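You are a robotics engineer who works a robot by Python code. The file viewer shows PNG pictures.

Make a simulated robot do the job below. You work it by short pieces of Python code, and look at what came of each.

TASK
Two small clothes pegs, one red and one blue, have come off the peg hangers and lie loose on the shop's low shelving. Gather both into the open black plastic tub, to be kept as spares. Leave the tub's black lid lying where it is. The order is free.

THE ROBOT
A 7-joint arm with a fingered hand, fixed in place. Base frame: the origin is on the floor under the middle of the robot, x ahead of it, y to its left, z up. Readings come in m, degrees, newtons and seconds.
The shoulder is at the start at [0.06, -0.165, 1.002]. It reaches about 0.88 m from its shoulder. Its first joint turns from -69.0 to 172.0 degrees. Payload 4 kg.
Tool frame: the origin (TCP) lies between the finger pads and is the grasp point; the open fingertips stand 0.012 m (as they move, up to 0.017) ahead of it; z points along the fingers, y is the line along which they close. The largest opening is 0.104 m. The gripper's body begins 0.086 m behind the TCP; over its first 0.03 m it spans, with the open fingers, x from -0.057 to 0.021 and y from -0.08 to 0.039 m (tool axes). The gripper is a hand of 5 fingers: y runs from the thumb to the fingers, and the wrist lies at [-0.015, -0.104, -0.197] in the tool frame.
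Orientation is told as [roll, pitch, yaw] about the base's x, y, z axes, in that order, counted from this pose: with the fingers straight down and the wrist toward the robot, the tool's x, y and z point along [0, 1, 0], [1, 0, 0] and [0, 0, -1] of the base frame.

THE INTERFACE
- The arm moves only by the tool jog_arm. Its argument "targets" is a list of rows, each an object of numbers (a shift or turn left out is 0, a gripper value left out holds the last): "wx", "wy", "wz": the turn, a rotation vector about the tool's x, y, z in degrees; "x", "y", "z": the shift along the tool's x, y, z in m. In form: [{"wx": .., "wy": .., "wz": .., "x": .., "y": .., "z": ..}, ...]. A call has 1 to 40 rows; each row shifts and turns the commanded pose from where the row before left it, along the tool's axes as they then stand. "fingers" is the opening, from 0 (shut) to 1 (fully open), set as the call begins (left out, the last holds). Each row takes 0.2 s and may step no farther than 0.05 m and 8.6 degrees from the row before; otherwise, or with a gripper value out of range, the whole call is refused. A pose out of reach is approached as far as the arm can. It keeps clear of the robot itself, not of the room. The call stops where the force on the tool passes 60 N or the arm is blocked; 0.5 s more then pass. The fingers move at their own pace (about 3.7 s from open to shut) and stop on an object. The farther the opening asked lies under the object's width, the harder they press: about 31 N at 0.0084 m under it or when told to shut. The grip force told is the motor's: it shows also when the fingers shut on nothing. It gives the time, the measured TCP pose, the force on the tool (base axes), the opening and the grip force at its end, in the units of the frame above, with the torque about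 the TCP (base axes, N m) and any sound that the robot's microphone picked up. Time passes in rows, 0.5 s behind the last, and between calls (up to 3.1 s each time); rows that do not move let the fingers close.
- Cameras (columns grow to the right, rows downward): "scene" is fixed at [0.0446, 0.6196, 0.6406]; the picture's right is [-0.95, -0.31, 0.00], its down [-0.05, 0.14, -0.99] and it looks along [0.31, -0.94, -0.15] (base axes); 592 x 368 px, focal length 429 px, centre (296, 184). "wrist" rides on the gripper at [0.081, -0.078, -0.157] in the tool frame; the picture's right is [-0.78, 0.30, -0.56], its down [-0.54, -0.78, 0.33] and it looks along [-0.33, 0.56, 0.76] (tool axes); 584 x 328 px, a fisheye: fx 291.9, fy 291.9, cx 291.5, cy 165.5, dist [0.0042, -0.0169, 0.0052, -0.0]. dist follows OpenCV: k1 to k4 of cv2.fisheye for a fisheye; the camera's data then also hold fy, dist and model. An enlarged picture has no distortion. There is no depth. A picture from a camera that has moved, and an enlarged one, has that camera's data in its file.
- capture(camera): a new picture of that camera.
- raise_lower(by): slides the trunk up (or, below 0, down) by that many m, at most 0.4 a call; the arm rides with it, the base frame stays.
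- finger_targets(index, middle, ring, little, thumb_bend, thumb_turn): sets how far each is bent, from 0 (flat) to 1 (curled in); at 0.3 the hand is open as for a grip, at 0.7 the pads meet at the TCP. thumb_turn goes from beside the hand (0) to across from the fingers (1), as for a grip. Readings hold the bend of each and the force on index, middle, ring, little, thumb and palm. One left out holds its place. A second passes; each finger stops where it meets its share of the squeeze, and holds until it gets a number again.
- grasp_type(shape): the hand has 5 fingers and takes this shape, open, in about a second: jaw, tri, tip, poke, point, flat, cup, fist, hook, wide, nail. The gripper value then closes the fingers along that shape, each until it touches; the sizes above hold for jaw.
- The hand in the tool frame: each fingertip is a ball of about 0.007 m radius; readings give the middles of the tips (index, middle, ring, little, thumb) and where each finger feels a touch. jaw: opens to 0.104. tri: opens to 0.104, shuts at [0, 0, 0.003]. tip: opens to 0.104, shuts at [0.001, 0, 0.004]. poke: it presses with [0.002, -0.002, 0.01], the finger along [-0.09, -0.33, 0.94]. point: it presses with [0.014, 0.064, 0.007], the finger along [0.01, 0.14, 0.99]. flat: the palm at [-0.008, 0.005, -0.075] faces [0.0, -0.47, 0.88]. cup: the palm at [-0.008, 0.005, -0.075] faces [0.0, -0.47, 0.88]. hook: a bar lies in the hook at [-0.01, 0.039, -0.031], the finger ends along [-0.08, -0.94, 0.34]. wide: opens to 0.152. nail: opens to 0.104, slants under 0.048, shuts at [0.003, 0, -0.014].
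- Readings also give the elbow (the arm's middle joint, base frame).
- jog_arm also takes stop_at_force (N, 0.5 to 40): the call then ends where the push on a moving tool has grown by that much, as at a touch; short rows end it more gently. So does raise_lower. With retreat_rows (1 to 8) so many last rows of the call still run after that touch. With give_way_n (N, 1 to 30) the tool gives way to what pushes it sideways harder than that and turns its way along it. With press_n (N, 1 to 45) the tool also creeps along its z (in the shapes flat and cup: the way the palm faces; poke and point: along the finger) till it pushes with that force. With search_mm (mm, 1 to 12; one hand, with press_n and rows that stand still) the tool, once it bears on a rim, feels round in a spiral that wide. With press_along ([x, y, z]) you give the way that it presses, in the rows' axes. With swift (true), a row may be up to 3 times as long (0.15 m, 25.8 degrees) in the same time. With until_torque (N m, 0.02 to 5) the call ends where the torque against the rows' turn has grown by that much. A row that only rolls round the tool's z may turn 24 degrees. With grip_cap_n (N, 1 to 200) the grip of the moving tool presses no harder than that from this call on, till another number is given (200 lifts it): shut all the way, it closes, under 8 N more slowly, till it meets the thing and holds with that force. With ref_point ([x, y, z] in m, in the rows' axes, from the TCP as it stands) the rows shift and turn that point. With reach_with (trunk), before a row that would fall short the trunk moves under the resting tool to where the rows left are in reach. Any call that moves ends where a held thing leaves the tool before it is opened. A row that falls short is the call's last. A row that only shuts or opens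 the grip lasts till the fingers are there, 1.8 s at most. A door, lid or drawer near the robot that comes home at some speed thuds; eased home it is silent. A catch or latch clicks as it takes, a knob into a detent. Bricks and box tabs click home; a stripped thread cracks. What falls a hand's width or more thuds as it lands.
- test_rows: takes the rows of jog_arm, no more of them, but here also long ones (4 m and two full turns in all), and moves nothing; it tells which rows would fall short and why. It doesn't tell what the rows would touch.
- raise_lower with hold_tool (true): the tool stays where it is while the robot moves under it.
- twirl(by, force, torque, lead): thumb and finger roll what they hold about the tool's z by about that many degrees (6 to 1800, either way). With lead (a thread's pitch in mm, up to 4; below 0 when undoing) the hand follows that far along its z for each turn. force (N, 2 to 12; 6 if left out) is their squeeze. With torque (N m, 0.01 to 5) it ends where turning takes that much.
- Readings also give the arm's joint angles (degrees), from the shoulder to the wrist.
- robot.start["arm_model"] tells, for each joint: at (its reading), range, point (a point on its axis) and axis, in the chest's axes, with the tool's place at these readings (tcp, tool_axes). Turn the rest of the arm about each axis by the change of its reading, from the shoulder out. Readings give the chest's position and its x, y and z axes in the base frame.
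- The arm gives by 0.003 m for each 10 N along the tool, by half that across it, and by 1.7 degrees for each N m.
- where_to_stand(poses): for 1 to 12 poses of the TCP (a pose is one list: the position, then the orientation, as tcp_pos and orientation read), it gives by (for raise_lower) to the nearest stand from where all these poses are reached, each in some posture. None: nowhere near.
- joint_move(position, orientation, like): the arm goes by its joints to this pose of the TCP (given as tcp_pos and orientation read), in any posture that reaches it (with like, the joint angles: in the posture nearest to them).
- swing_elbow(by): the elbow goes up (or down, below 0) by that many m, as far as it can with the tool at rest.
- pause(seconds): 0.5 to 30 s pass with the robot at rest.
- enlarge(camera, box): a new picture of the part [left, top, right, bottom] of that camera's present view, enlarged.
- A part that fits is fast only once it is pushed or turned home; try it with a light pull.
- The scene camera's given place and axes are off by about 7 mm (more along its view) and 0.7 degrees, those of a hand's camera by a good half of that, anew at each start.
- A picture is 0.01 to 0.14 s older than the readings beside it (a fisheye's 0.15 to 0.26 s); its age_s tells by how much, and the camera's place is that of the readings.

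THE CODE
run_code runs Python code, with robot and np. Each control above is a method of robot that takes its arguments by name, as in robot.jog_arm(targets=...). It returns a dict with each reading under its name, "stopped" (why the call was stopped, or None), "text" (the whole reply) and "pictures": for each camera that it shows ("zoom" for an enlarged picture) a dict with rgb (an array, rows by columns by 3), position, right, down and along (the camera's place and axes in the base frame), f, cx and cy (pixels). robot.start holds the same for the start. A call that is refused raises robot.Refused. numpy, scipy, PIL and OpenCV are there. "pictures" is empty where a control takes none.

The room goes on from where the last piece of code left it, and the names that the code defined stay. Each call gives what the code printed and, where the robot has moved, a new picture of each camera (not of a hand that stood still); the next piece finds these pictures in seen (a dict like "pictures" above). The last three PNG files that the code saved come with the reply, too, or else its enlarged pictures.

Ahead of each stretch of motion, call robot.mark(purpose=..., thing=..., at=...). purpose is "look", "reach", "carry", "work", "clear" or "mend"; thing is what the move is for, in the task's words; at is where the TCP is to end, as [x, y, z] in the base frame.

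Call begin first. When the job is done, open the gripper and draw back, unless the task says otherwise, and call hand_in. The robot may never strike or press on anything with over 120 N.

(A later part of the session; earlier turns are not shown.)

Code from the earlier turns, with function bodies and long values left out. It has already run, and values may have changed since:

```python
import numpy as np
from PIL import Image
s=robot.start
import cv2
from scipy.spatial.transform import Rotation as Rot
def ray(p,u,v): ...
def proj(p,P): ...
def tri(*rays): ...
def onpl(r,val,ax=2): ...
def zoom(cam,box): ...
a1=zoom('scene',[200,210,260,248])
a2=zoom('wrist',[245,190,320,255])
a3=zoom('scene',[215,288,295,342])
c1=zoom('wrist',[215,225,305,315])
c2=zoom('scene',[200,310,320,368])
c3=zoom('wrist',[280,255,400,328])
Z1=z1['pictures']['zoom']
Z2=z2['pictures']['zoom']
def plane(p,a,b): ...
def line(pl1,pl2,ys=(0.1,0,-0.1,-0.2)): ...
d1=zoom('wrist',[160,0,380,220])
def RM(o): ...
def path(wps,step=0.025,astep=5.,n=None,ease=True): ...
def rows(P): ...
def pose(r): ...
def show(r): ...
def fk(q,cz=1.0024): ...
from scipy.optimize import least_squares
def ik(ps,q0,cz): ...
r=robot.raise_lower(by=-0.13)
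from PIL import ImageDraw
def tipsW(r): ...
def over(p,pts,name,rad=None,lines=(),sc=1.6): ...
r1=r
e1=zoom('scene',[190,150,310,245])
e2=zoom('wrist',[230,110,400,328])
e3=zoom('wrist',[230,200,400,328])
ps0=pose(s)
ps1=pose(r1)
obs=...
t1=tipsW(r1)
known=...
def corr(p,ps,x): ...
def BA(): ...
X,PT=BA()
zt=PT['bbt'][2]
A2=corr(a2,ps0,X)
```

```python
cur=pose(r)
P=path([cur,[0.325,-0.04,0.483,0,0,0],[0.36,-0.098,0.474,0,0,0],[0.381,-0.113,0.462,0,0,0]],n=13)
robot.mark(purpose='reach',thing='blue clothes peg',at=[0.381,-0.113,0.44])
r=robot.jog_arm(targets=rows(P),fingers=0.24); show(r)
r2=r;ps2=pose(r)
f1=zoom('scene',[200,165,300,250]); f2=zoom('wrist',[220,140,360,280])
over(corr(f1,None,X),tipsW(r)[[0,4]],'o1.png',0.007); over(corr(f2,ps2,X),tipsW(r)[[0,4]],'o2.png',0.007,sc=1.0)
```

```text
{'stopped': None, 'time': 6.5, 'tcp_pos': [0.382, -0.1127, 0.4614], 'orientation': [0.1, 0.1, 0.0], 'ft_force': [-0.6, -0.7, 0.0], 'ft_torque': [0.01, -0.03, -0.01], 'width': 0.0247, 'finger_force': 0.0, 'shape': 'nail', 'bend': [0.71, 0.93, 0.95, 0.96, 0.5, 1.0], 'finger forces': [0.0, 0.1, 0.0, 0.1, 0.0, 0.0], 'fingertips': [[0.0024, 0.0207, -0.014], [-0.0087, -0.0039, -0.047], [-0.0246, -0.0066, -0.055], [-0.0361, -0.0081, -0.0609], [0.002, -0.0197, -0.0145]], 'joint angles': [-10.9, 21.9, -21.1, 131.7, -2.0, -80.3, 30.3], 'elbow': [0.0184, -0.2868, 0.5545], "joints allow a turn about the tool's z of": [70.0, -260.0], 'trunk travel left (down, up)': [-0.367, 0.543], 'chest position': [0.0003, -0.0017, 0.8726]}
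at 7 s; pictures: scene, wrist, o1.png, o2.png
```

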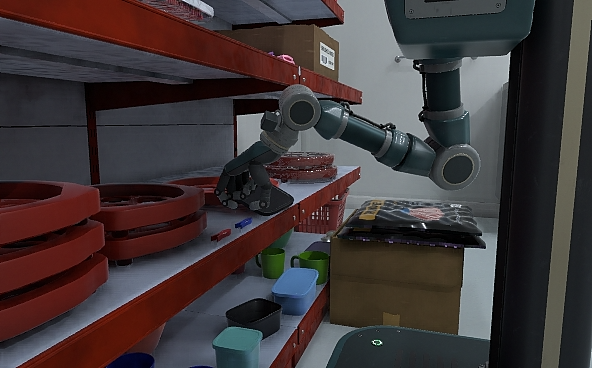

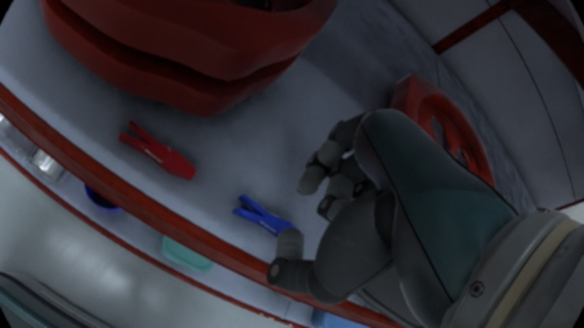

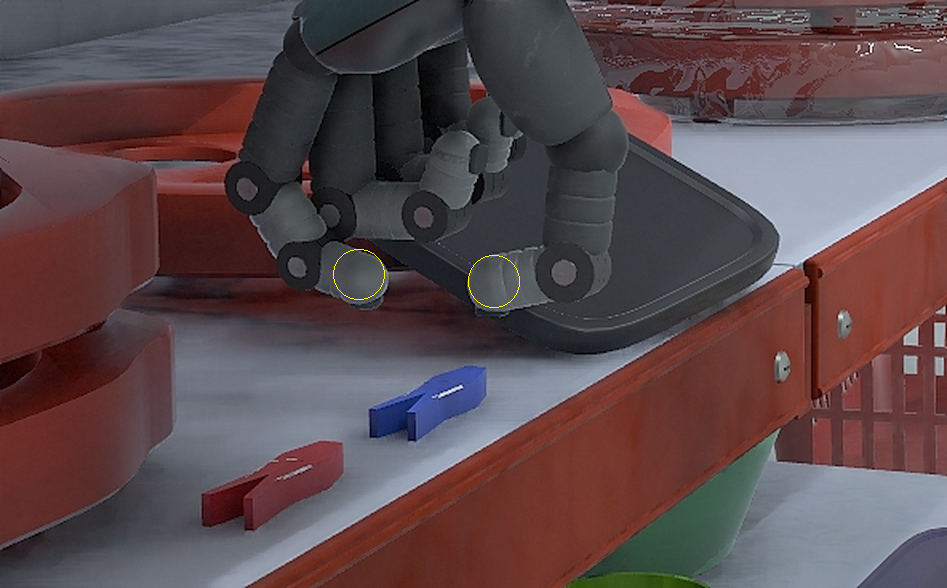

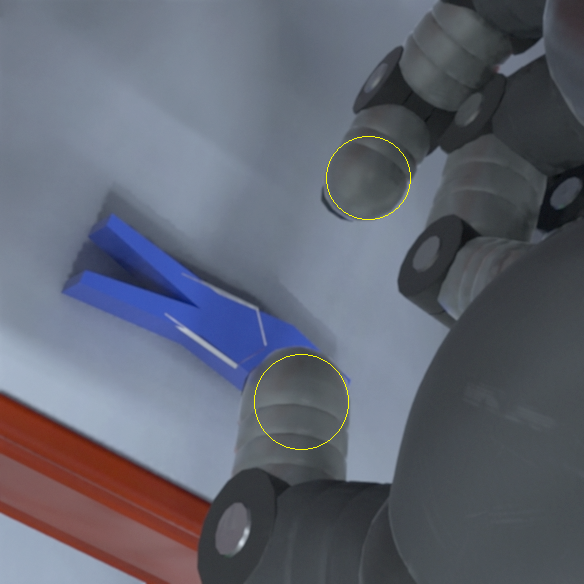

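```python
f3=zoom('wrist',[105,100,215,195]); f4=zoom('wrist',[90,0,320,190]); f5=zoom('scene',[165,175,240,250])
over(f3,[],'o1.png',sc=1.0);over(f4,[],'o2.png',sc=1.0);over(f5,[],'o3.png',sc=1.0)
```

```text
at 7 s; pictures: o1.png, o2.png, o3.png
```

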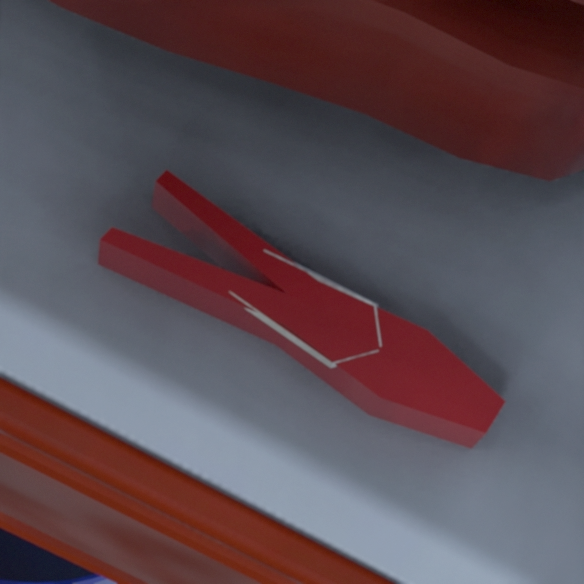

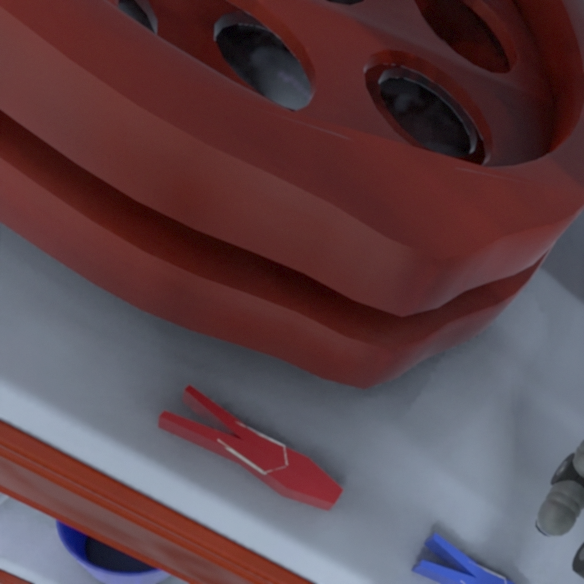

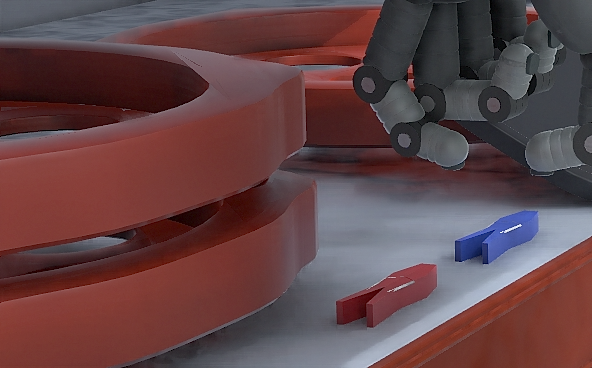

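```python
obs+=[('rbt',f3,ps2,(161,176),.5),('rft',f3,ps2,(106,233),.5),('rn',f3,ps2,(495,417),.5),('rnf',f3,ps2,(486,432),.5),
('bbt',f2,ps2,(110,218),.5),('bft',f2,ps2,(84,274),.5),
('tlc',f4,ps2,(366,388),1),('tlc',f5,None,(315,258),1),('tlc',d1,ps0,(348,521),1),
('tuc',f4,ps2,(406,316),1),('tuc',f5,None,(305,145),1),('tuc',d1,ps0,(385,499),1)]
t2=tipsW(r2)
known+=[(t2[0],f1,None,(360/1.6,275/1.6),.6),(t2[4],f1,None,(494/1.6,282/1.6),.6),(t2[0],f2,ps2,(367,179),1),(t2[4],f2,ps2,(297,399),1.5)]
X,PT=BA()
zt=PT['bbt'][2]
F2=corr(f2,ps2,X)
print([onpl(ray(F2,*q),zt) for q in [(258,309),(237,367),(197,306)]])
F4=corr(f4,ps2,X)
for q in [(130,307),(240,352),(300,370),(366,388),(430,360),(490,322),(540,268)]: print('low',onpl(ray(F4,*q),PT['tlc'][2]))
for q in [(120,196),(240,247),(310,280),(406,316),(465,292),(520,272),(548,250)]: print('up',onpl(ray(F4,*q),PT['tuc'][2]))
F1=corr(f1,None,X)
def tool(ps,P): return RM(ps[3:]).T@(P-ps[:3])
for n,q,xt in [('pip',(247,188),.011),('dip',(296,267),.010),('mcp',(305,45),.004),('back',(293,15),.008),('mid pip',(330,215),-.003),('mid dip',(424,216),-.002),('th dip',(563,272),.012),('th ip',(590,145),.002)]:
    print(n,tool(ps2,onpl(ray(F1,q[0]/1.6,q[1]/1.6),ps2[1]+xt,1)))
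E1=corr(e1,None,X)
for n,q,xt in [('pip',(252,288),.009),('dip',(230,380),.008),('mcp',(305,110),.004),('back',(287,80),.008),('th dip',(637,382),.010),('th ip',(600,240),.0),('th base',(530,50),0)]:
    print('open',n,tool(ps1,onpl(ray(E1,q[0]/1.6,q[1]/1.6),ps1[1]+xt,1)))
A3=corr(a3,None,X)
tc=tri(ray(A3,479,125),ray(corr(e3,ps1,X),418,361));print(tc)
rimpx=[(96,170),(110,190),(165,213),(225,234),(260,239),(300,230),(390,186),(465,146),(479,125),(460,112),(400,90),(350,72),(320,69),(290,74),(200,111),(115,150)]
rim=np.array([onpl(ray(A3,*q),tc[0][2]) for q in rimpx]);print(rim,rim.mean(0))
print('tub foot',onpl(ray(A3,466,280),PT['seam'][2]))
```

```text
cost 17.15400174727395 [-0.0059 -0.0007 -0.0029  0.0006 -0.0018  0.0002 -0.0038 -0.0002  0.0019
  0.0019  0.0095 -0.0027]
bbb [ 0.3861 -0.0823  0.4376] [0.001  0.0014 0.0014]
bbt [ 0.3861 -0.0813  0.4462] [0.0007 0.0007 0.0012]
bfb [ 0.3749 -0.0823  0.4375] [0.001  0.0014 0.0014]
bft [ 0.375  -0.0814  0.4461] [0.0007 0.0007 0.0012]
mscr [ 0.348  -0.3131  0.4085] [0.0013 0.0034 0.0025]
rbt [0.3863 0.0079 0.4461] [0.0006 0.0008 0.0009]
rft [0.3749 0.0078 0.4464] [0.0006 0.0007 0.0009]
rn [ 0.3803 -0.0466  0.4462] [0.0007 0.0007 0.001 ]
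rnf [ 0.3774 -0.0467  0.4463] [0.0007 0.0007 0.001 ]
scr0 [ 0.3487 -0.3135  0.088 ] [0.0017 0.0047 0.005 ]
scr1 [ 0.3488 -0.3854  0.0876] [0.0016 0.0047 0.005 ]
seam [ 0.3551 -0.3495  0.1159] [0.0018 0.0049 0.0051]
tlc [ 0.4204 -0.0346  0.4478] [0.0013 0.0009 0.0017]
tuc [ 0.4214 -0.0324  0.4898] [0.0013 0.0008 0.0015]
[array([ 0.3855, -0.113 ,  0.4462]), array([ 0.3742, -0.113 ,  0.4462]), array([ 0.3802, -0.1019,  0.4462])]
low [0.3982 0.0328 0.4478]
low [0.4055 0.0031 0.4478]
low [ 0.4121 -0.014   0.4478]
low [ 0.421  -0.0348  0.4478]
low [ 0.4494 -0.0488  0.4478]
low [ 0.4877 -0.0625  0.4478]
low [ 0.5412 -0.0716  0.4478]
up [0.3988 0.0349 0.4898]
up [0.407  0.0103 0.4898]
up [ 0.4117 -0.0069  0.4898]
up [ 0.422  -0.0326  0.4898]
up [ 0.4463 -0.0435  0.4898]
up [ 0.473  -0.0564  0.4898]
up [ 0.4947 -0.0619  0.4898]
pip [ 0.0111  0.0504 -0.0387]
dip [ 0.01    0.0366 -0.0172]
mcp [ 0.0041  0.0351 -0.0781]
back [ 0.0082  0.0363 -0.0867]
mid pip [-0.0029  0.0324 -0.0297]
mid dip [-0.0019  0.0033 -0.0311]
th dip [ 0.012  -0.0436 -0.0208]
th ip [ 0.0021 -0.0478 -0.0538]
open pip [ 0.0091  0.047  -0.037 ]
open dip [ 0.008   0.0544 -0.0133]
open mcp [ 0.0041  0.0338 -0.0807]
open back [ 0.0082  0.0363 -0.0883]
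open th dip [ 0.01   -0.0539 -0.0203]
open th ip [ 0.0001 -0.041  -0.0518]
open th base [ 0.0002 -0.0238 -0.0965]
(array([ 0.389 , -0.337 ,  0.1738]), [np.float64(0.00031075085337707565), np.float64(0.0003107508533771342)])
[[ 0.5062 -0.2603  0.1738]
 [ 0.4942 -0.2477  0.1738]
 [ 0.4682 -0.2377  0.1738]
 [ 0.442  -0.23    0.1738]
 [ 0.4292 -0.2303  0.1738]
 [ 0.4189 -0.2405  0.1738]
 [ 0.4021 -0.2806  0.1738]
 [ 0.3881 -0.3188  0.1738]
 [ 0.3893 -0.3369  0.1738]
 [ 0.3998 -0.3452  0.1738]
 [ 0.4282 -0.3566  0.1738]
 [ 0.4525 -0.366   0.1738]
 [ 0.4646 -0.3651  0.1738]
 [ 0.4737 -0.3573  0.1738]
 [ 0.4922 -0.3164  0.1738]
 [ 0.5071 -0.2769  0.1738]] [ 0.4473 -0.2979  0.1738]
tub foot [ 0.3923 -0.33    0.1159]
at 7 s; pictures: none, as the robot has not moved
```

```python
cur=pose(r)
robot.mark(purpose='reach',thing='blue clothes peg',at=[0.3797,-0.1127,0.433])
P=path([cur,[0.3797,-0.1127,0.4365,0,0,0]],n=4)
r=robot.jog_arm(targets=rows(P),stop_at_force=4); show(r)
r=robot.jog_arm(targets=[dict(z=0)]*4,press_n=3); show(r)
g1=zoom('scene',[210,190,290,245]); g2=zoom('wrist',[240,150,360,270])
over(corr(g1,None,X),[],'o1.png'); over(corr(g2,pose(r),X),[],'o2.png',sc=1.0)
```

```text
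{'stopped': None, 'time': 8.2, 'tcp_pos': [0.3787, -0.1117, 0.4369], 'orientation': [0.1, 0.1, 0.0], 'ft_force': [0.1, 0.1, 0.3], 'ft_torque': [0.01, 0.02, 0.01], 'width': 0.0247, 'finger_force': 0.0, 'shape': 'nail', 'bend': [0.71, 0.93, 0.95, 0.96, 0.5, 1.0], 'finger forces': [0.1, 0.0, 0.1, 0.1, 0.0, 0.0], 'fingertips': [[0.0024, 0.0207, -0.014], [-0.0087, -0.0039, -0.047], [-0.0246, -0.0066, -0.055], [-0.0361, -0.0081, -0.0609], [0.002, -0.0197, -0.0145]], 'joint angles': [-13.0, 21.8, -21.6, 128.6, -3.5, -75.4, 31.0], 'elbow': [0.0062, -0.2838, 0.5567], "joints allow a turn about the tool's z of": [70.0, -280.0], 'trunk travel left (down, up)': [-0.367, 0.543], 'chest position': [0.0003, -0.0017, 0.8726]}
{'stopped': None, 'time': 9.4, 'tcp_pos': [0.3794, -0.1125, 0.4311], 'orientation': [-0.2, 0.0, -0.1], 'ft_force': [-0.4, -0.7, 0.5], 'mean force': [-0.08, 0.15, 0.13], 'ft_torque': [0.0, 0.02, 0.0], 'width': 0.0246, 'finger_force': 0.1, 'shape': 'nail', 'bend': [0.71, 0.93, 0.95, 0.96, 0.5, 1.0], 'finger forces': [0.5, 0.0, 0.0, 0.1, 0.1, 0.0], 'fingertips': [[0.0024, 0.0207, -0.014], [-0.0087, -0.0039, -0.047], [-0.0246, -0.0066, -0.055], [-0.0361, -0.0081, -0.0609], [0.002, -0.0197, -0.0145]], 'touch': [[0.0061, 0.0167, -0.0068], None, None, None, None], 'joint angles': [-13.3, 21.7, -21.9, 127.8, -4.3, -74.5, 31.2], 'elbow': [0.0046, -0.285, 0.557], "joints allow a turn about the tool's z of": [70.0, -280.0], 'trunk travel left (down, up)': [-0.367, 0.543], 'chest position': [0.0003, -0.0017, 0.8726]}
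at 9 s; pictures: scene, wrist, o1.png, o2.png
```

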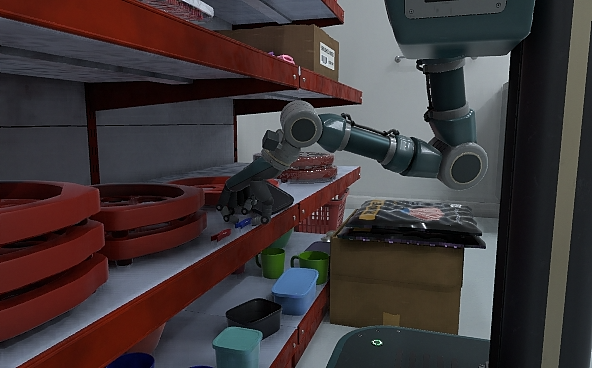

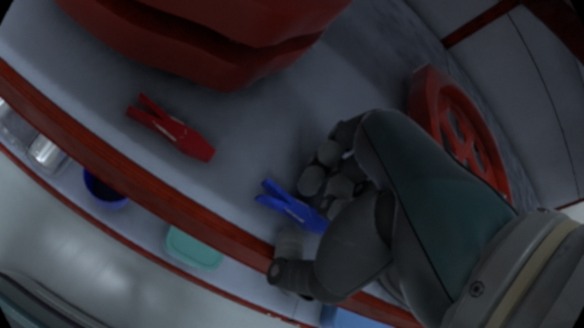

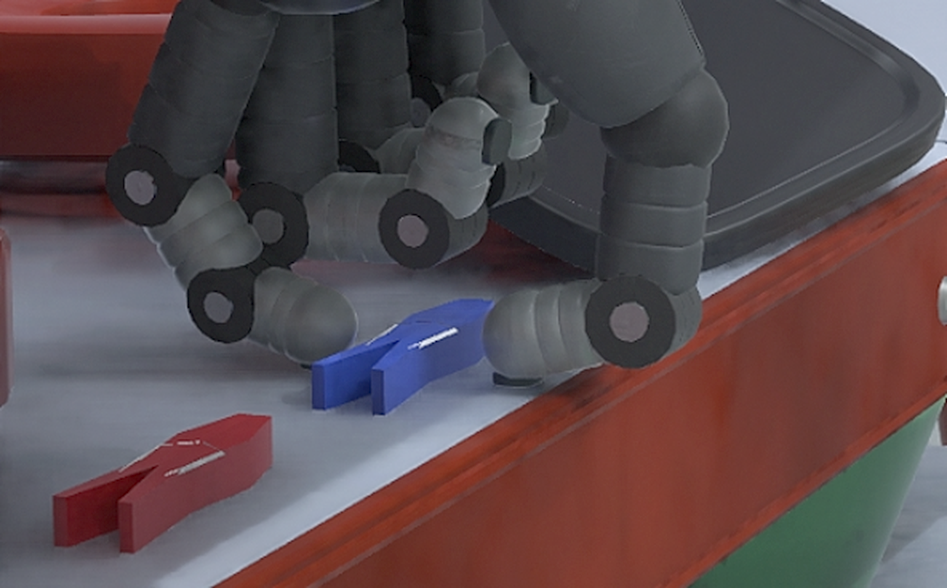

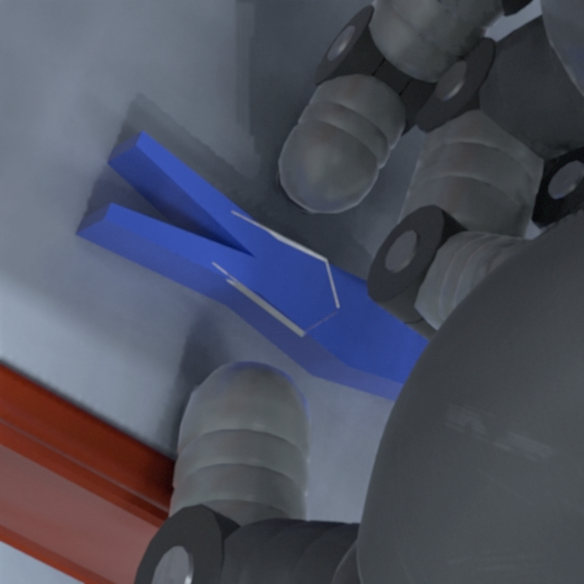

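```python
r=robot.jog_arm(targets=[dict(z=0)]*3,fingers=0,grip_cap_n=5,press_n=3); show(r)
g1=zoom('scene',[210,190,290,245]); g2=zoom('wrist',[240,150,360,270])
over(corr(g1,None,X),[],'o1.png'); over(corr(g2,pose(r),X),[],'o2.png',sc=1.0)
```

```text
{'stopped': None, 'time': 11.4, 'tcp_pos': [0.3791, -0.1111, 0.432], 'orientation': [-0.1, -0.3, 0.0], 'ft_force': [-0.6, 1.4, 3.5], 'mean force': [-0.44, 0.78, 3.24], 'ft_torque': [0.02, -0.04, 0.04], 'width': 0.0057, 'finger_force': 4.6, 'shape': 'nail', 'bend': [0.75, 0.98, 1.0, 1.0, 0.5, 1.0], 'finger forces': [7.9, 0.0, 0.0, 0.0, 5.2, 0.0], 'fingertips': [[0.0042, 0.0083, -0.0137], [-0.009, -0.0045, -0.0557], [-0.0244, -0.0072, -0.0619], [-0.0364, -0.0066, -0.0684], [0.0032, -0.0133, -0.0153]], 'touch': [[0.0022, 0.0059, -0.0092], None, None, None, [0.0004, -0.0065, -0.0116]], 'joint angles': [-13.3, 21.7, -21.9, 127.7, -4.3, -74.2, 31.2], 'elbow': [0.0046, -0.285, 0.557], "joints allow a turn about the tool's z of": [70.0, -280.0], 'trunk travel left (down, up)': [-0.367, 0.543], 'chest position': [0.0, -0.0015, 0.8726]}
at 11 s; pictures: scene, wrist, o1.png, o2.png
```

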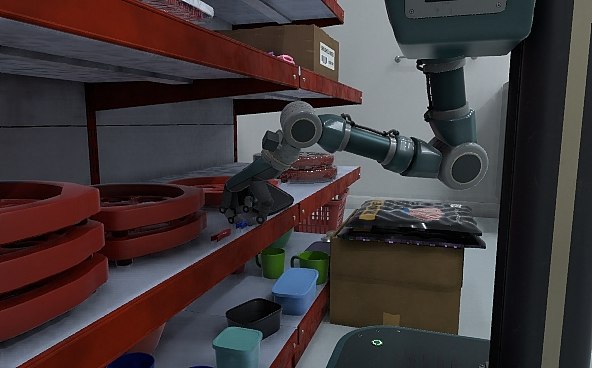

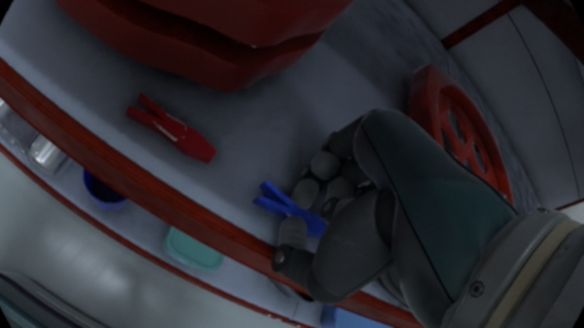

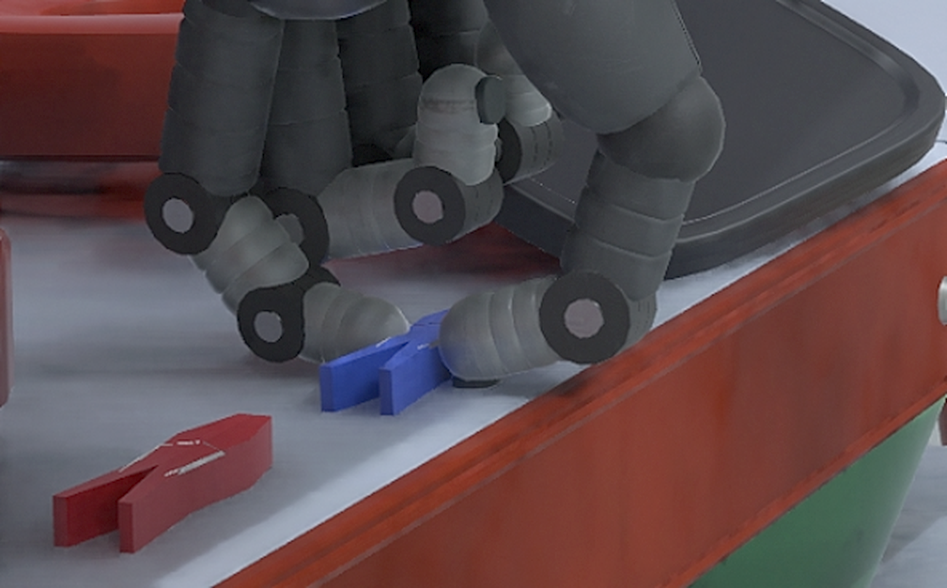

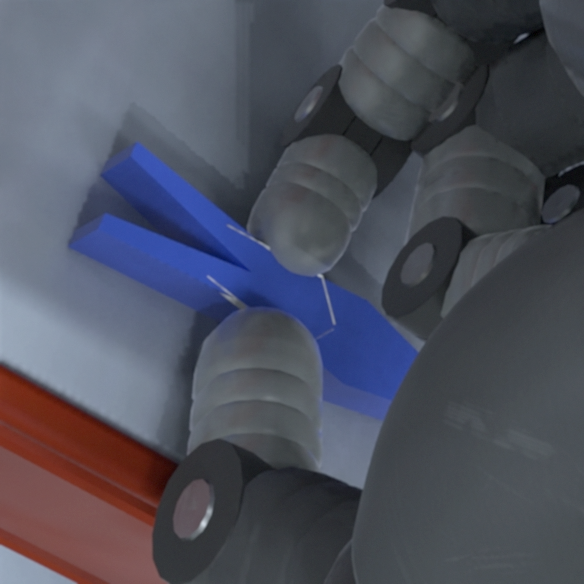

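```python
robot.mark(purpose='carry',thing='blue clothes peg',at=[0.379,-0.111,0.456])
r=robot.jog_arm(targets=[dict(z=-0.008)]*3); show(r)
r3=r;ps3=pose(r)
g1=zoom('scene',[200,160,300,240]); g2=zoom('wrist',[240,150,360,270]); g3=zoom('scene',[200,70,490,250])
over(corr(g1,None,X),[],'o1.png'); over(corr(g2,pose(r),X),[],'o2.png',sc=1.0); over(corr(g3,None,X),fk(r['joint angles'],r['chest position'][2])[2],'o3.png')
```

```text
{'stopped': None, 'time': 12.5, 'tcp_pos': [0.379, -0.1129, 0.4529], 'orientation': [-0.2, -0.2, -0.1], 'ft_force': [-0.9, -0.1, 0.2], 'ft_torque': [0.03, -0.01, -0.02], 'width': 0.0049, 'finger_force': 4.9, 'shape': 'nail', 'bend': [0.75, 1.0, 1.0, 1.0, 0.5, 1.0], 'finger forces': [3.8, 0.0, 0.1, 0.1, 3.8, 0.0], 'fingertips': [[0.0036, 0.0085, -0.0128], [-0.0075, -0.0027, -0.0568], [-0.0249, -0.0055, -0.0634], [-0.0373, -0.0056, -0.0691], [0.0032, -0.0133, -0.0153]], 'touch': [[0.0007, 0.0032, -0.011], None, None, None, [0.0017, -0.0065, -0.0112]], 'joint angles': [-12.0, 21.7, -21.4, 131.1, -3.3, -78.8, 30.3], 'elbow': [0.0104, -0.2808, 0.5579], "joints allow a turn about the tool's z of": [70.0, -280.0], 'trunk travel left (down, up)': [-0.367, 0.543], 'chest position': [0.0003, -0.0017, 0.8726]}
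at 12 s; pictures: scene, wrist, o1.png, o2.png, o3.png
```

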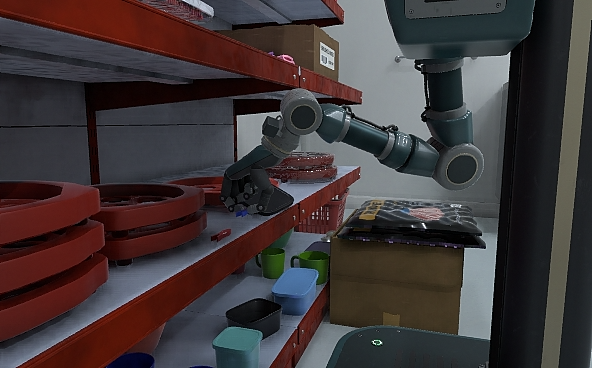

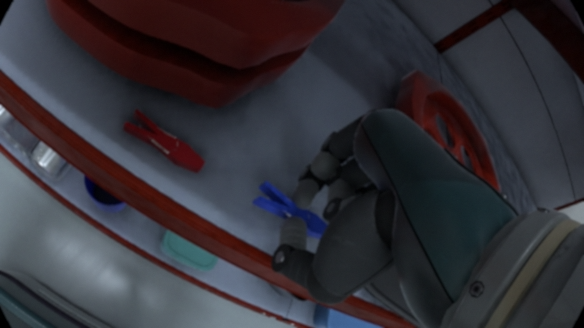

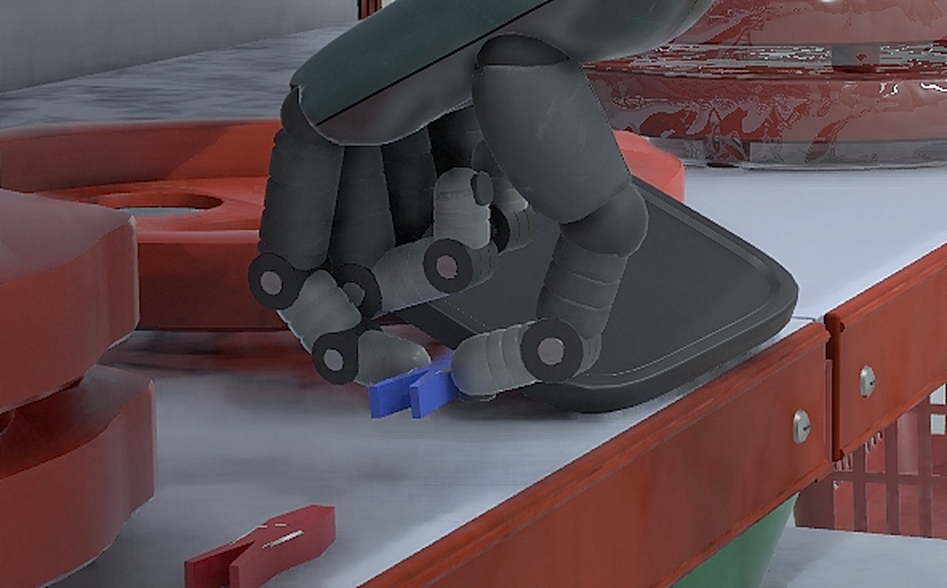

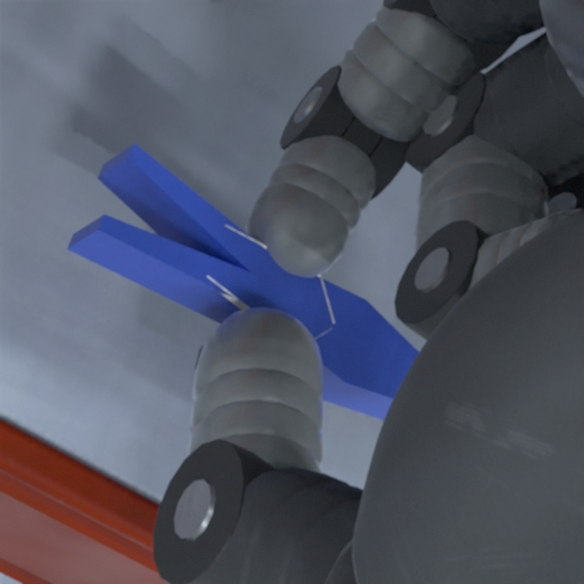

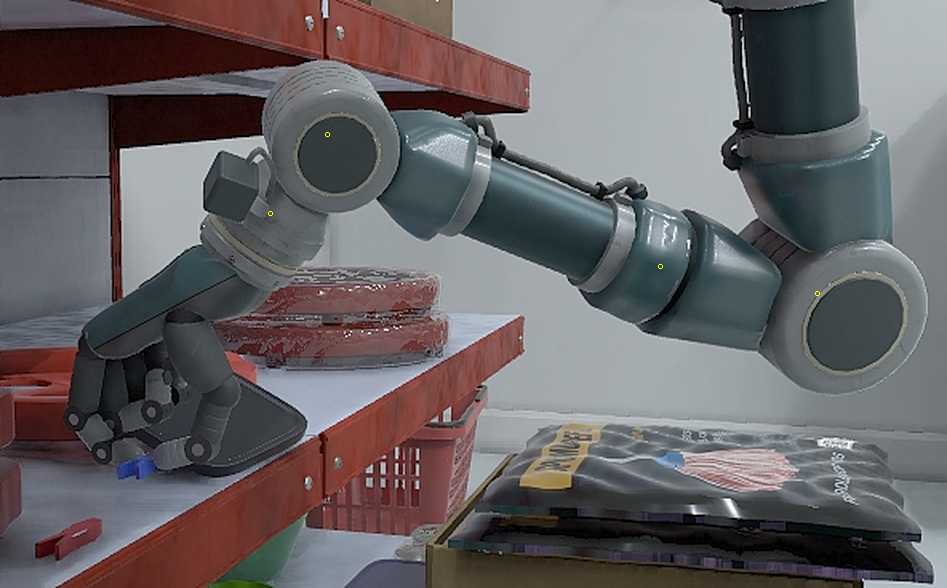

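```python
def chain(pts,n=4):
    pts=np.array(pts,float);return np.concatenate([np.linspace(a,b,n) for a,b in zip(pts[:-1],pts[1:])])
rest=np.concatenate([chain([(-.012,.034,-.08,.011),(-.012,.030,-.03,.01),(-.01,0,-.035,.009)]),
 chain([(-.029,.032,-.083,.011),(-.028,.027,-.035,.01),(-.026,-.002,-.041,.009)]),
 chain([(-.046,.026,-.088,.012),(-.044,.02,-.045,.01),(-.04,-.002,-.052,.009)]),
 chain([(-.044,.024,-.09,.014),(-.04,-.03,-.112,.018)]),chain([(.008,.024,-.088,.014),(.004,-.03,-.112,.018)]),
 chain([(-.015,-.05,-.127,.037),(-.015,-.104,-.197,.04)]),chain([(-.045,-.104,-.197,.043),(.015,-.104,-.197,.043)]),[(.081,-.078,-.165,.03)]])
nailH=np.concatenate([chain([(.003,.018,-.014,.008),(.003,.034,-.017,.009),(.003,.049,-.038,.01),(.005,.034,-.08,.011)]),
 chain([(.002,-.018,-.0145,.009),(.002,-.041,-.02,.012),(.002,-.047,-.053,.012),(0,-.036,-.075,.018),(0,-.024,-.096,.017)]),
 chain([(.029,-.002,-.009,.008),(-.022,-.002,-.011,.005)]),rest])
(cx,cy),(w1,w2),ang=cv2.minAreaRect((rim[:,:2]*1000).astype(np.float32));print(cx,cy,w1,w2,ang)
TUB=dict(c=np.array([0.4475,-0.298]),yaw=-20.5,hx=0.046,hy=0.0625,top=0.174,floor=0.119)
def world(H,ps): return (RM(ps[3:])@H[:,:3].T).T+ps[:3],H[:,3]
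def tubclear(H,ps):
    W,rr=world(H,ps);a=np.radians(TUB['yaw'])
    q=(W[:,:2]-TUB['c'])@np.array([[np.cos(a),-np.sin(a)],[np.sin(a),np.cos(a)]])
    d=np.abs(q)-[TUB['hx']-.015,TUB['hy']-.015]
    sd=np.linalg.norm(np.maximum(d,0),axis=1)+np.minimum(d.max(1),0)-.015+.002+0.08*np.maximum(TUB['top']-W[:,2],0)
    dist=np.hypot(sd,np.maximum(W[:,2]-TUB['top'],0))
    dist=np.where((sd>0)&(W[:,2]<TUB['top']),-dist,dist)
    return min((dist-rr).min()-.001,(W[:,2]-rr-TUB['floor']).min())
def boxclear(H,ps,l,h):
    W,rr=world(H,ps);d=np.maximum(np.array(l)-W,W-np.array(h))
    return (np.linalg.norm(np.maximum(d,0),axis=1)+np.minimum(d.max(1),0)-rr).min()
mid=lambda H,ps: boxclear(H,ps,[.345,-1,.39],[1,1,.438])
lid=lambda H,ps: boxclear(H,ps,[.35,-.33,.43],[.47,-.18,.49])
from scipy.optimize import minimize
def best(H,o,marg=0.008,pg=(0.003,-.002,-.01)):
    for z in np.arange(0.12,0.19,0.002):
        m=max((minimize(lambda v:-tubclear(H,np.r_[v,z,o]),x0,method='Nelder-Mead',options=dict(xatol=1e-4,fatol=1e-5)) for x0 in ([.46,-.295],)),key=lambda m:-m.fun)
        if -m.fun>=marg:
            ps=np.r_[m.x,z,o];return ps,ps[:3]+RM(o)@pg,mid(H,ps),mid(H,ps+[0,0,.2-z,0,0,0])
for o in [(0,-20,-20),(0,-20,0),(0,-15,0),(0,-20,20),(0,-15,20),(0,-20,30),(0,-20,45),(-10,-15,45),(-15,-15,60)]:
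    print(o,best(nailH,o))
```

```text
447.7609558105469 -296.88641357421875 125.40522003173828 96.93289947509766 68.7298355102539
(0, -20, -20) (array([  0.4716,  -0.3068,   0.172 ,   0.    , -20.    , -20.    ]), array([ 0.4677, -0.3022,  0.1807]), np.float64(0.029342859878313823), np.float64(0.0037359931225902573))
(0, -20, 0) (array([  0.4698,  -0.3067,   0.17  ,   0.    , -20.    ,   0.    ]), array([ 0.4645, -0.3037,  0.1787]), np.float64(0.038142757155317245), np.float64(0.014071079559651381))
(0, -15, 0) (array([  0.4678,  -0.3007,   0.17  ,   0.    , -15.    ,   0.    ]), array([ 0.4633, -0.2977,  0.1791]), np.float64(0.020442603207072793), np.float64(-0.003920896543201657))
(0, -20, 20) (array([  0.4636,  -0.3061,   0.164 ,   0.    , -20.    ,  20.    ]), array([ 0.4576, -0.3051,  0.1727]), np.float64(0.0363275617122418), np.float64(0.0026553977883695262))
(0, -15, 20) (array([  0.4596,  -0.3064,   0.164 ,   0.    , -15.    ,  20.    ]), array([ 0.4543, -0.3051,  0.1731]), np.float64(0.020826949025238045), np.float64(-0.013665134528571446))
(0, -20, 30) (array([  0.4639,  -0.2943,   0.156 ,   0.    , -20.    ,  30.    ]), array([ 0.4578, -0.2944,  0.1647]), np.float64(0.041465881211135494), np.float64(-0.0025175592262318067))
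(0, -20, 45) (array([  0.4569,  -0.2843,   0.15  ,   0.    , -20.    ,  45.    ]), array([ 0.451 , -0.2859,  0.1587]), np.float64(0.04745064861104557), np.float64(-0.00254935138895436))
(-10, -15, 45) (array([  0.4592,  -0.2927,   0.146 , -10.    , -15.    ,  45.    ]), array([ 0.4528, -0.2925,  0.1545]), np.float64(0.03297277922817181), np.float64(-0.021027220771828184))
(-15, -15, 60) (array([  0.4606,  -0.2907,   0.152 , -15.    , -15.    ,  60.    ]), array([ 0.4538, -0.2917,  0.1601]), np.float64(0.02686367841789493), np.float64(-0.021136321582105058))
at 12 s; pictures: none, as the robot has not moved
```

```python
TUB.update(c=np.array([0.4477,-0.297]),yaw=-21,hx=0.0475,hy=0.0625)
from scipy.optimize import differential_evolution
def best2(H,ob,marg=0.007,pg=np.array((0.003,-.002,-.01)),mm=0.045):
    def f(v):
        return (v[:3]+RM(v[3:])@pg)[2]+8*max(0,marg-tubclear(H,v))+3*max(0,mm-mid(H,v))
    m=differential_evolution(f,[(.43,.49),(-.33,-.26),(.12,.18)]+ob,seed=1,maxiter=120,popsize=14,tol=1e-4,polish=False)
    v=m.x;print(v.round(4),'peg',v[:3]+RM(v[3:])@pg,round(tubclear(H,v),4),round(mid(H,v),4));return v
for ym in (0,20,35,50):
    best2(nailH,[(-25,25),(-35,-10),(ym-20,ym)])
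```

```text
[  0.4789  -0.2802   0.1642  21.7673 -26.7361  -0.0565] peg [ 0.4724 -0.2812  0.1725] 0.007 0.0689
[  0.4704  -0.2928   0.1556  11.0022 -30.6034  19.9211] peg [ 0.4635 -0.2942  0.1635] 0.007 0.0837
[  0.4716  -0.2857   0.1459  -6.4313 -25.4659  34.9897] peg [ 0.4644 -0.2858  0.1537] 0.007 0.0648
[  0.4688  -0.2895   0.1396 -17.3704 -23.8724  49.9629] peg [ 0.4609 -0.2898  0.1467] 0.007 0.0653
at 12 s; pictures: none, as the robot has not moved
```

```python
Zc=corr(Z2,None,X);E3=corr(e3,ps1,X);C1=corr(c1,ps0,X);C2=corr(c2,None,X)
bb=tri(ray(Zc,392,158),ray(E3,486,428));print('blue box corner',bb)
print([onpl(ray(Zc,*q),bb[0][2]) for q in [(303,148),(380,160),(435,92),(350,82)]])
gb=tri(ray(C2,303,192),ray(C1,312,280));print('green box corner',gb)
print([onpl(ray(C2,*q),gb[0][2]) for q in [(303,192),(145,166),(65,245),(235,282)]])
bbox=lambda H,ps: boxclear(H,ps,[.352,-.55,.1],[.46,-.385,bb[0][2]+.003])
gbox=lambda H,ps: boxclear(H,ps,[.355,-.16,.1],[.45,-.05,gb[0][2]+.003])
low=lambda H,ps: boxclear(H,ps,[.345,-1,0],[1,1,.118])
def check(H,P):
    for ps in P: print(ps.round(3),[round(float(f(H,ps)),3) for f in (mid,lid,bbox,gbox)],round(abs(tubclear2(H,ps)),4) if 0 else round(tubclear2(H,ps),4))
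def tubclear2(H,ps):
    W,rr=world(H,ps);a=np.radians(TUB['yaw'])
    q=(W[:,:2]-TUB['c'])@np.array([[np.cos(a),-np.sin(a)],[np.sin(a),np.cos(a)]])
    d=np.abs(q)-[TUB['hx']-.015,TUB['hy']-.015]
    sd=np.linalg.norm(np.maximum(d,0),axis=1)+np.minimum(d.max(1),0)-.015+.002+0.08*np.maximum(TUB['top']-W[:,2],0)
    dist=np.hypot(sd,np.maximum(W[:,2]-TUB['top'],0))
    return float(min((dist-rr).min()-.001,(W[:,2]-rr-TUB['floor']).min()))
cur=pose(r)
PA=path([cur,[0.335,-0.122,0.456,0,-1,2],[0.29,-0.17,0.452,-1,-5,10],[0.285,-0.25,0.44,-4,-15,24],[0.30,-0.32,0.425,-8,-25,37]],step=0.03,astep=6)
check(nailH,PA)
print(robot.test_rows(targets=rows(PA))['text'])
PB=path([PA[-1]-[0,0,.215,0,0,0],[0.38,-0.305,0.203,-8,-27,37],[0.455,-0.292,0.192,-8,-27,37],[0.471,-0.286,0.146,-8,-25,37]],step=0.025)
check(nailH,PB)
q=np.array(r['joint angles'])
for ps in PA[::2]: q,e=ik(ps,q,0.8726);print(q.round(0),round(e,2),fk(q,.8726)[2][3])
for ps in PB[::3]: q,e=ik(ps,q,0.6576);print(q.round(0),round(e,2),fk(q,.6576)[2][3])
```

```text
blue box corner (array([ 0.3625, -0.409 ,  0.1772]), [np.float64(0.007095774567423484), np.float64(0.007095774567423615)])
[array([ 0.4427, -0.4094,  0.1772]), array([ 0.3655, -0.4052,  0.1772]), array([ 0.3638, -0.5916,  0.1772]), array([ 0.4595, -0.5932,  0.1772])]
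green box corner (array([ 0.3655, -0.1483,  0.2022]), [np.float64(4.548885895686053e-06), np.float64(4.5488858957176994e-06)])
[array([ 0.3655, -0.1483,  0.2022]), array([ 0.4388, -0.1485,  0.2022]), array([ 0.4392, -0.0793,  0.2022]), array([ 0.3631, -0.0748,  0.2022])]
[ 0.379 -0.113  0.453 -0.2   -0.2   -0.1  ] [0.016, 0.015, 0.373, 0.249] 0.3033
[ 0.363 -0.114  0.454 -0.068 -0.314  0.316] [0.017, 0.014, 0.374, 0.25] 0.3072
[ 0.344 -0.119  0.456 -0.005 -0.714  1.306] [0.019, 0.011, 0.372, 0.252] 0.3115
[ 0.324 -0.127  0.456 -0.054 -1.44   3.017] [0.024, 0.006, 0.367, 0.254] 0.3147
[ 0.302 -0.147  0.454 -0.436 -2.96   6.182] [0.027, 0.011, 0.356, 0.256] 0.3155
[ 0.29  -0.171  0.452 -1.023 -5.087 10.152] [0.032, 0.017, 0.342, 0.257] 0.313
[ 0.287 -0.197  0.449 -1.829 -7.998 14.597] [0.034, 0.012, 0.326, 0.255] 0.3084
[  0.286  -0.225   0.444  -2.897 -11.591  19.471] [0.035, 0.018, 0.31, 0.254] 0.3008
[  0.285  -0.251   0.44   -4.026 -15.076  24.102] [0.036, 0.023, 0.296, 0.256] 0.2931
[  0.287  -0.273   0.436  -5.147 -18.161  28.213] [0.035, 0.025, 0.283, 0.258] 0.2855
[  0.291  -0.293   0.431  -6.248 -20.929  31.822] [0.031, 0.025, 0.272, 0.261] 0.2786
[  0.296  -0.308   0.428  -7.231 -23.252  34.795] [0.028, 0.023, 0.261, 0.263] 0.2728
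[  0.3    -0.32    0.425  -8.    -25.     37.   ] [0.024, 0.02, 0.253, 0.266] 0.2678
every row is in reach
fingertips at the last pose, as now bent (base frame): [[0.299, -0.314, 0.441], [0.28, -0.336, 0.477], [0.284, -0.353, 0.484], [0.288, -0.363, 0.49], [0.284, -0.327, 0.434]]
[  0.3   -0.32   0.21  -8.   -25.    37.  ] [0.079, 0.12, 0.071, 0.142] 0.0794
[  0.312  -0.318   0.209  -8.    -25.436  37.   ] [0.076, 0.117, 0.066, 0.137] 0.0783
[  0.327  -0.315   0.208  -8.    -25.99   37.   ] [0.073, 0.115, 0.061, 0.132] 0.065
[  0.346  -0.311   0.206  -8.    -26.545  37.   ] [0.074, 0.115, 0.06, 0.125] 0.0504
[  0.368  -0.307   0.204  -8.    -26.932  37.   ] [0.075, 0.117, 0.051, 0.118] 0.0382
[  0.391  -0.303   0.202  -8.    -27.     37.   ] [0.064, 0.11, 0.05, 0.114] 0.0284
[  0.417  -0.299   0.2    -8.    -27.     37.   ] [0.044, 0.101, 0.053, 0.109] 0.0134
[  0.441  -0.295   0.196  -8.    -27.     37.   ] [0.031, 0.095, 0.056, 0.105] 0.0106
[  0.456  -0.292   0.191  -8.    -26.996  37.   ] [0.028, 0.091, 0.058, 0.102] 0.0153
[  0.464  -0.289   0.178  -8.    -26.5    37.   ] [0.037, 0.096, 0.056, 0.1] 0.0151
[  0.469  -0.287   0.161  -8.    -25.68   37.   ] [0.05, 0.107, 0.047, 0.098] 0.0098
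[  0.471  -0.286   0.146  -8.    -25.     37.   ] [0.063, 0.118, 0.036, 0.096] 0.0073
[-12.  22. -21. 131.  -3. -78.  30.] 0.0 [ 0.0101 -0.2844  0.5579]
[-19.  25. -20. 136.  -4. -75.  31.] 0.0 [-0.0256 -0.3007  0.5725]
[-33.  33. -14. 140.  -2. -63.  31.] 0.0 [-0.0783 -0.3462  0.62  ]
[-47.  45.  -2. 138.   4. -41.  30.] 0.0 [-0.104  -0.404   0.6946]
[-61.  53.   9. 129.   6. -14.  29.] 0.0 [-0.1054 -0.439   0.7577]
[-65.  58.  13. 119.   5.   6.  29.] 0.0 [-0.0919 -0.4548  0.7802]
[-63.  60.  13. 110.   4.  18.  29.] 0.0 [-0.0779 -0.4619  0.7807]
[-63.  60.  13. 110.   4.  18.  29.] 0.0 [-0.0778 -0.4619  0.5657]
[-50.  63.   3. 107.   5.  16.  32.] 0.0 [-0.0454 -0.4669  0.5424]
[-25.  65. -16. 100.   3.  12.  38.] 0.0 [ 0.0132 -0.4699  0.515 ]
[ -6.  63. -32.  93.  -1.  11.  43.] 0.0 [ 0.058  -0.4611  0.4908]
at 12 s; pictures: scene, wrist
```

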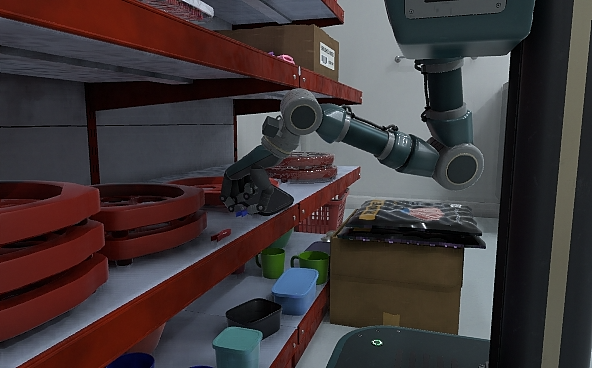

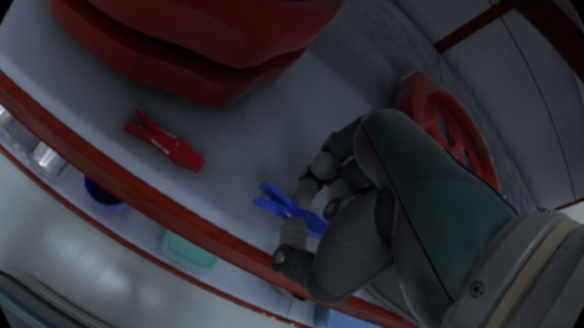

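```python
cur=pose(r)
PA=path([cur,[0.33,-0.116,0.457,0,-1,1],[0.287,-0.15,0.449,-1,-4,7],[0.282,-0.23,0.41,-4,-14,22],[0.298,-0.318,0.36,-8,-25,37]],step=0.03,astep=6)
print([round(min(float(f(nailH,ps)) for ps in PA),3) for f in (mid,lid)], min(mid(nailH,PA[-1]-[0,0,d,0,0,0]) for d in np.linspace(0,.15,16)))
t=robot.test_rows(targets=rows(PA))['text'];print(t)
if t.startswith('every row'):
    robot.mark(purpose='carry',thing='blue clothes peg',at=[0.471,-0.286,0.146])
    r=robot.jog_arm(targets=rows(PA)); show(r)
    if r['stopped'] is None and np.linalg.norm(pose(r)[:3]-PA[-1][:3])<0.008:
        r=robot.raise_lower(by=-0.15); show(r)
r4=r;ps4=pose(r)
```

```text
[0.016, 0.013] 0.01671520736634558
every row is in reach
fingertips at the last pose, as now bent (base frame): [[0.297, -0.312, 0.375], [0.278, -0.334, 0.412], [0.282, -0.351, 0.419], [0.286, -0.361, 0.425], [0.282, -0.324, 0.369]]
{'stopped': None, 'time': 15.5, 'tcp_pos': [0.298, -0.3181, 0.3612], 'orientation': [-7.8, -24.8, 36.8], 'ft_force': [0.0, -1.1, 0.7], 'ft_torque': [0.04, 0.03, 0.01], 'width': 0.0049, 'finger_force': 4.7, 'shape': 'nail', 'bend': [0.75, 1.0, 1.0, 1.0, 0.5, 1.0], 'finger forces': [3.6, 0.0, 0.1, 0.1, 3.8, 0.1], 'fingertips': [[0.0036, 0.0085, -0.0128], [-0.0075, -0.0027, -0.0568], [-0.0255, -0.0044, -0.0642], [-0.0373, -0.0056, -0.0691], [0.0021, -0.0134, -0.0152]], 'touch': [[0.0011, 0.0029, -0.0102], None, None, None, [0.0, -0.0068, -0.0116]], 'joint angles': [-48.5, 54.9, -0.9, 99.5, -3.3, 21.3, 30.9], 'elbow': [-0.0717, -0.4422, 0.7278], "joints allow a turn about the tool's z of": [80.0, -210.0], 'trunk travel left (down, up)': [-0.367, 0.543], 'chest position': [0.0013, -0.0031, 0.8721]}
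{'stopped': None, 'time': 17.9, 'tcp_pos': [0.2983, -0.3179, 0.211], 'orientation': [-7.8, -24.8, 36.8], 'ft_force': [-0.4, -0.5, 0.4], 'ft_torque': [-0.04, 0.02, 0.03], 'width': 0.0049, 'finger_force': 5.1, 'shape': 'nail', 'bend': [0.75, 1.0, 1.0, 1.0, 0.5, 1.0], 'finger forces': [3.7, 0.0, 0.0, 0.0, 3.8, 0.1], 'fingertips': [[0.0036, 0.0085, -0.0128], [-0.0075, -0.0027, -0.0568], [-0.0255, -0.0044, -0.0642], [-0.0373, -0.0056, -0.0691], [0.0021, -0.0134, -0.0152]], 'touch': [[0.0012, 0.0026, -0.0099], None, None, None, [-0.0006, -0.007, -0.0125]], 'joint angles': [-48.5, 54.3, -0.4, 99.4, -5.3, 21.4, 32.6], 'elbow': [-0.0722, -0.4425, 0.5785], 'trunk travel left (down, up)': [-0.217, 0.693], 'chest position': [0.0006, -0.0028, 0.7246]}
at 18 s; pictures: scene, wrist
```

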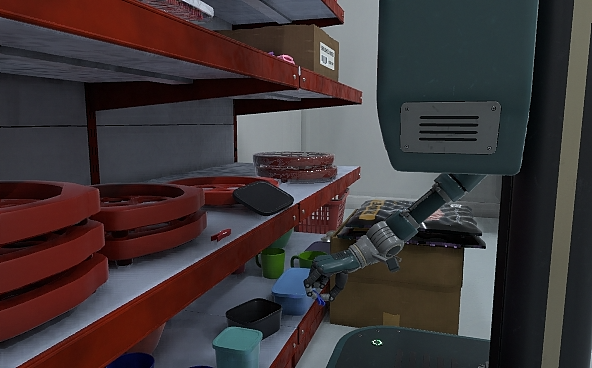

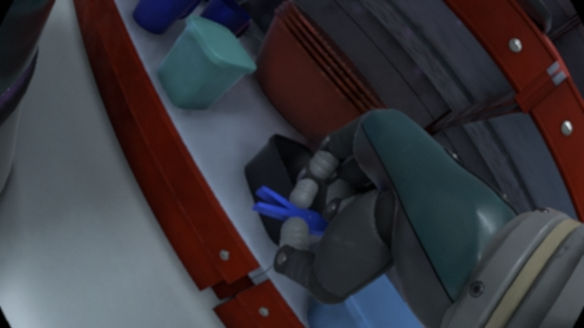

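```python
h1=zoom('wrist',[190,100,400,328]); h2=zoom('wrist',[400,0,584,190]); h3=zoom('scene',[215,240,400,350])
rimL=[np.r_[rim,rim[:1]]]
over(corr(h1,ps4,X),[PT['scr0'],PT['scr1'],PT['seam']],'o1.png',lines=rimL,sc=1.5); over(corr(h2,ps4,X),[PT['mscr']],'o2.png',sc=1.0); over(corr(h3,None,X),tipsW(r)[[0,4]],'o3.png',rad=.007,lines=rimL)
```

```text
at 18 s; pictures: o1.png, o2.png, o3.png
```

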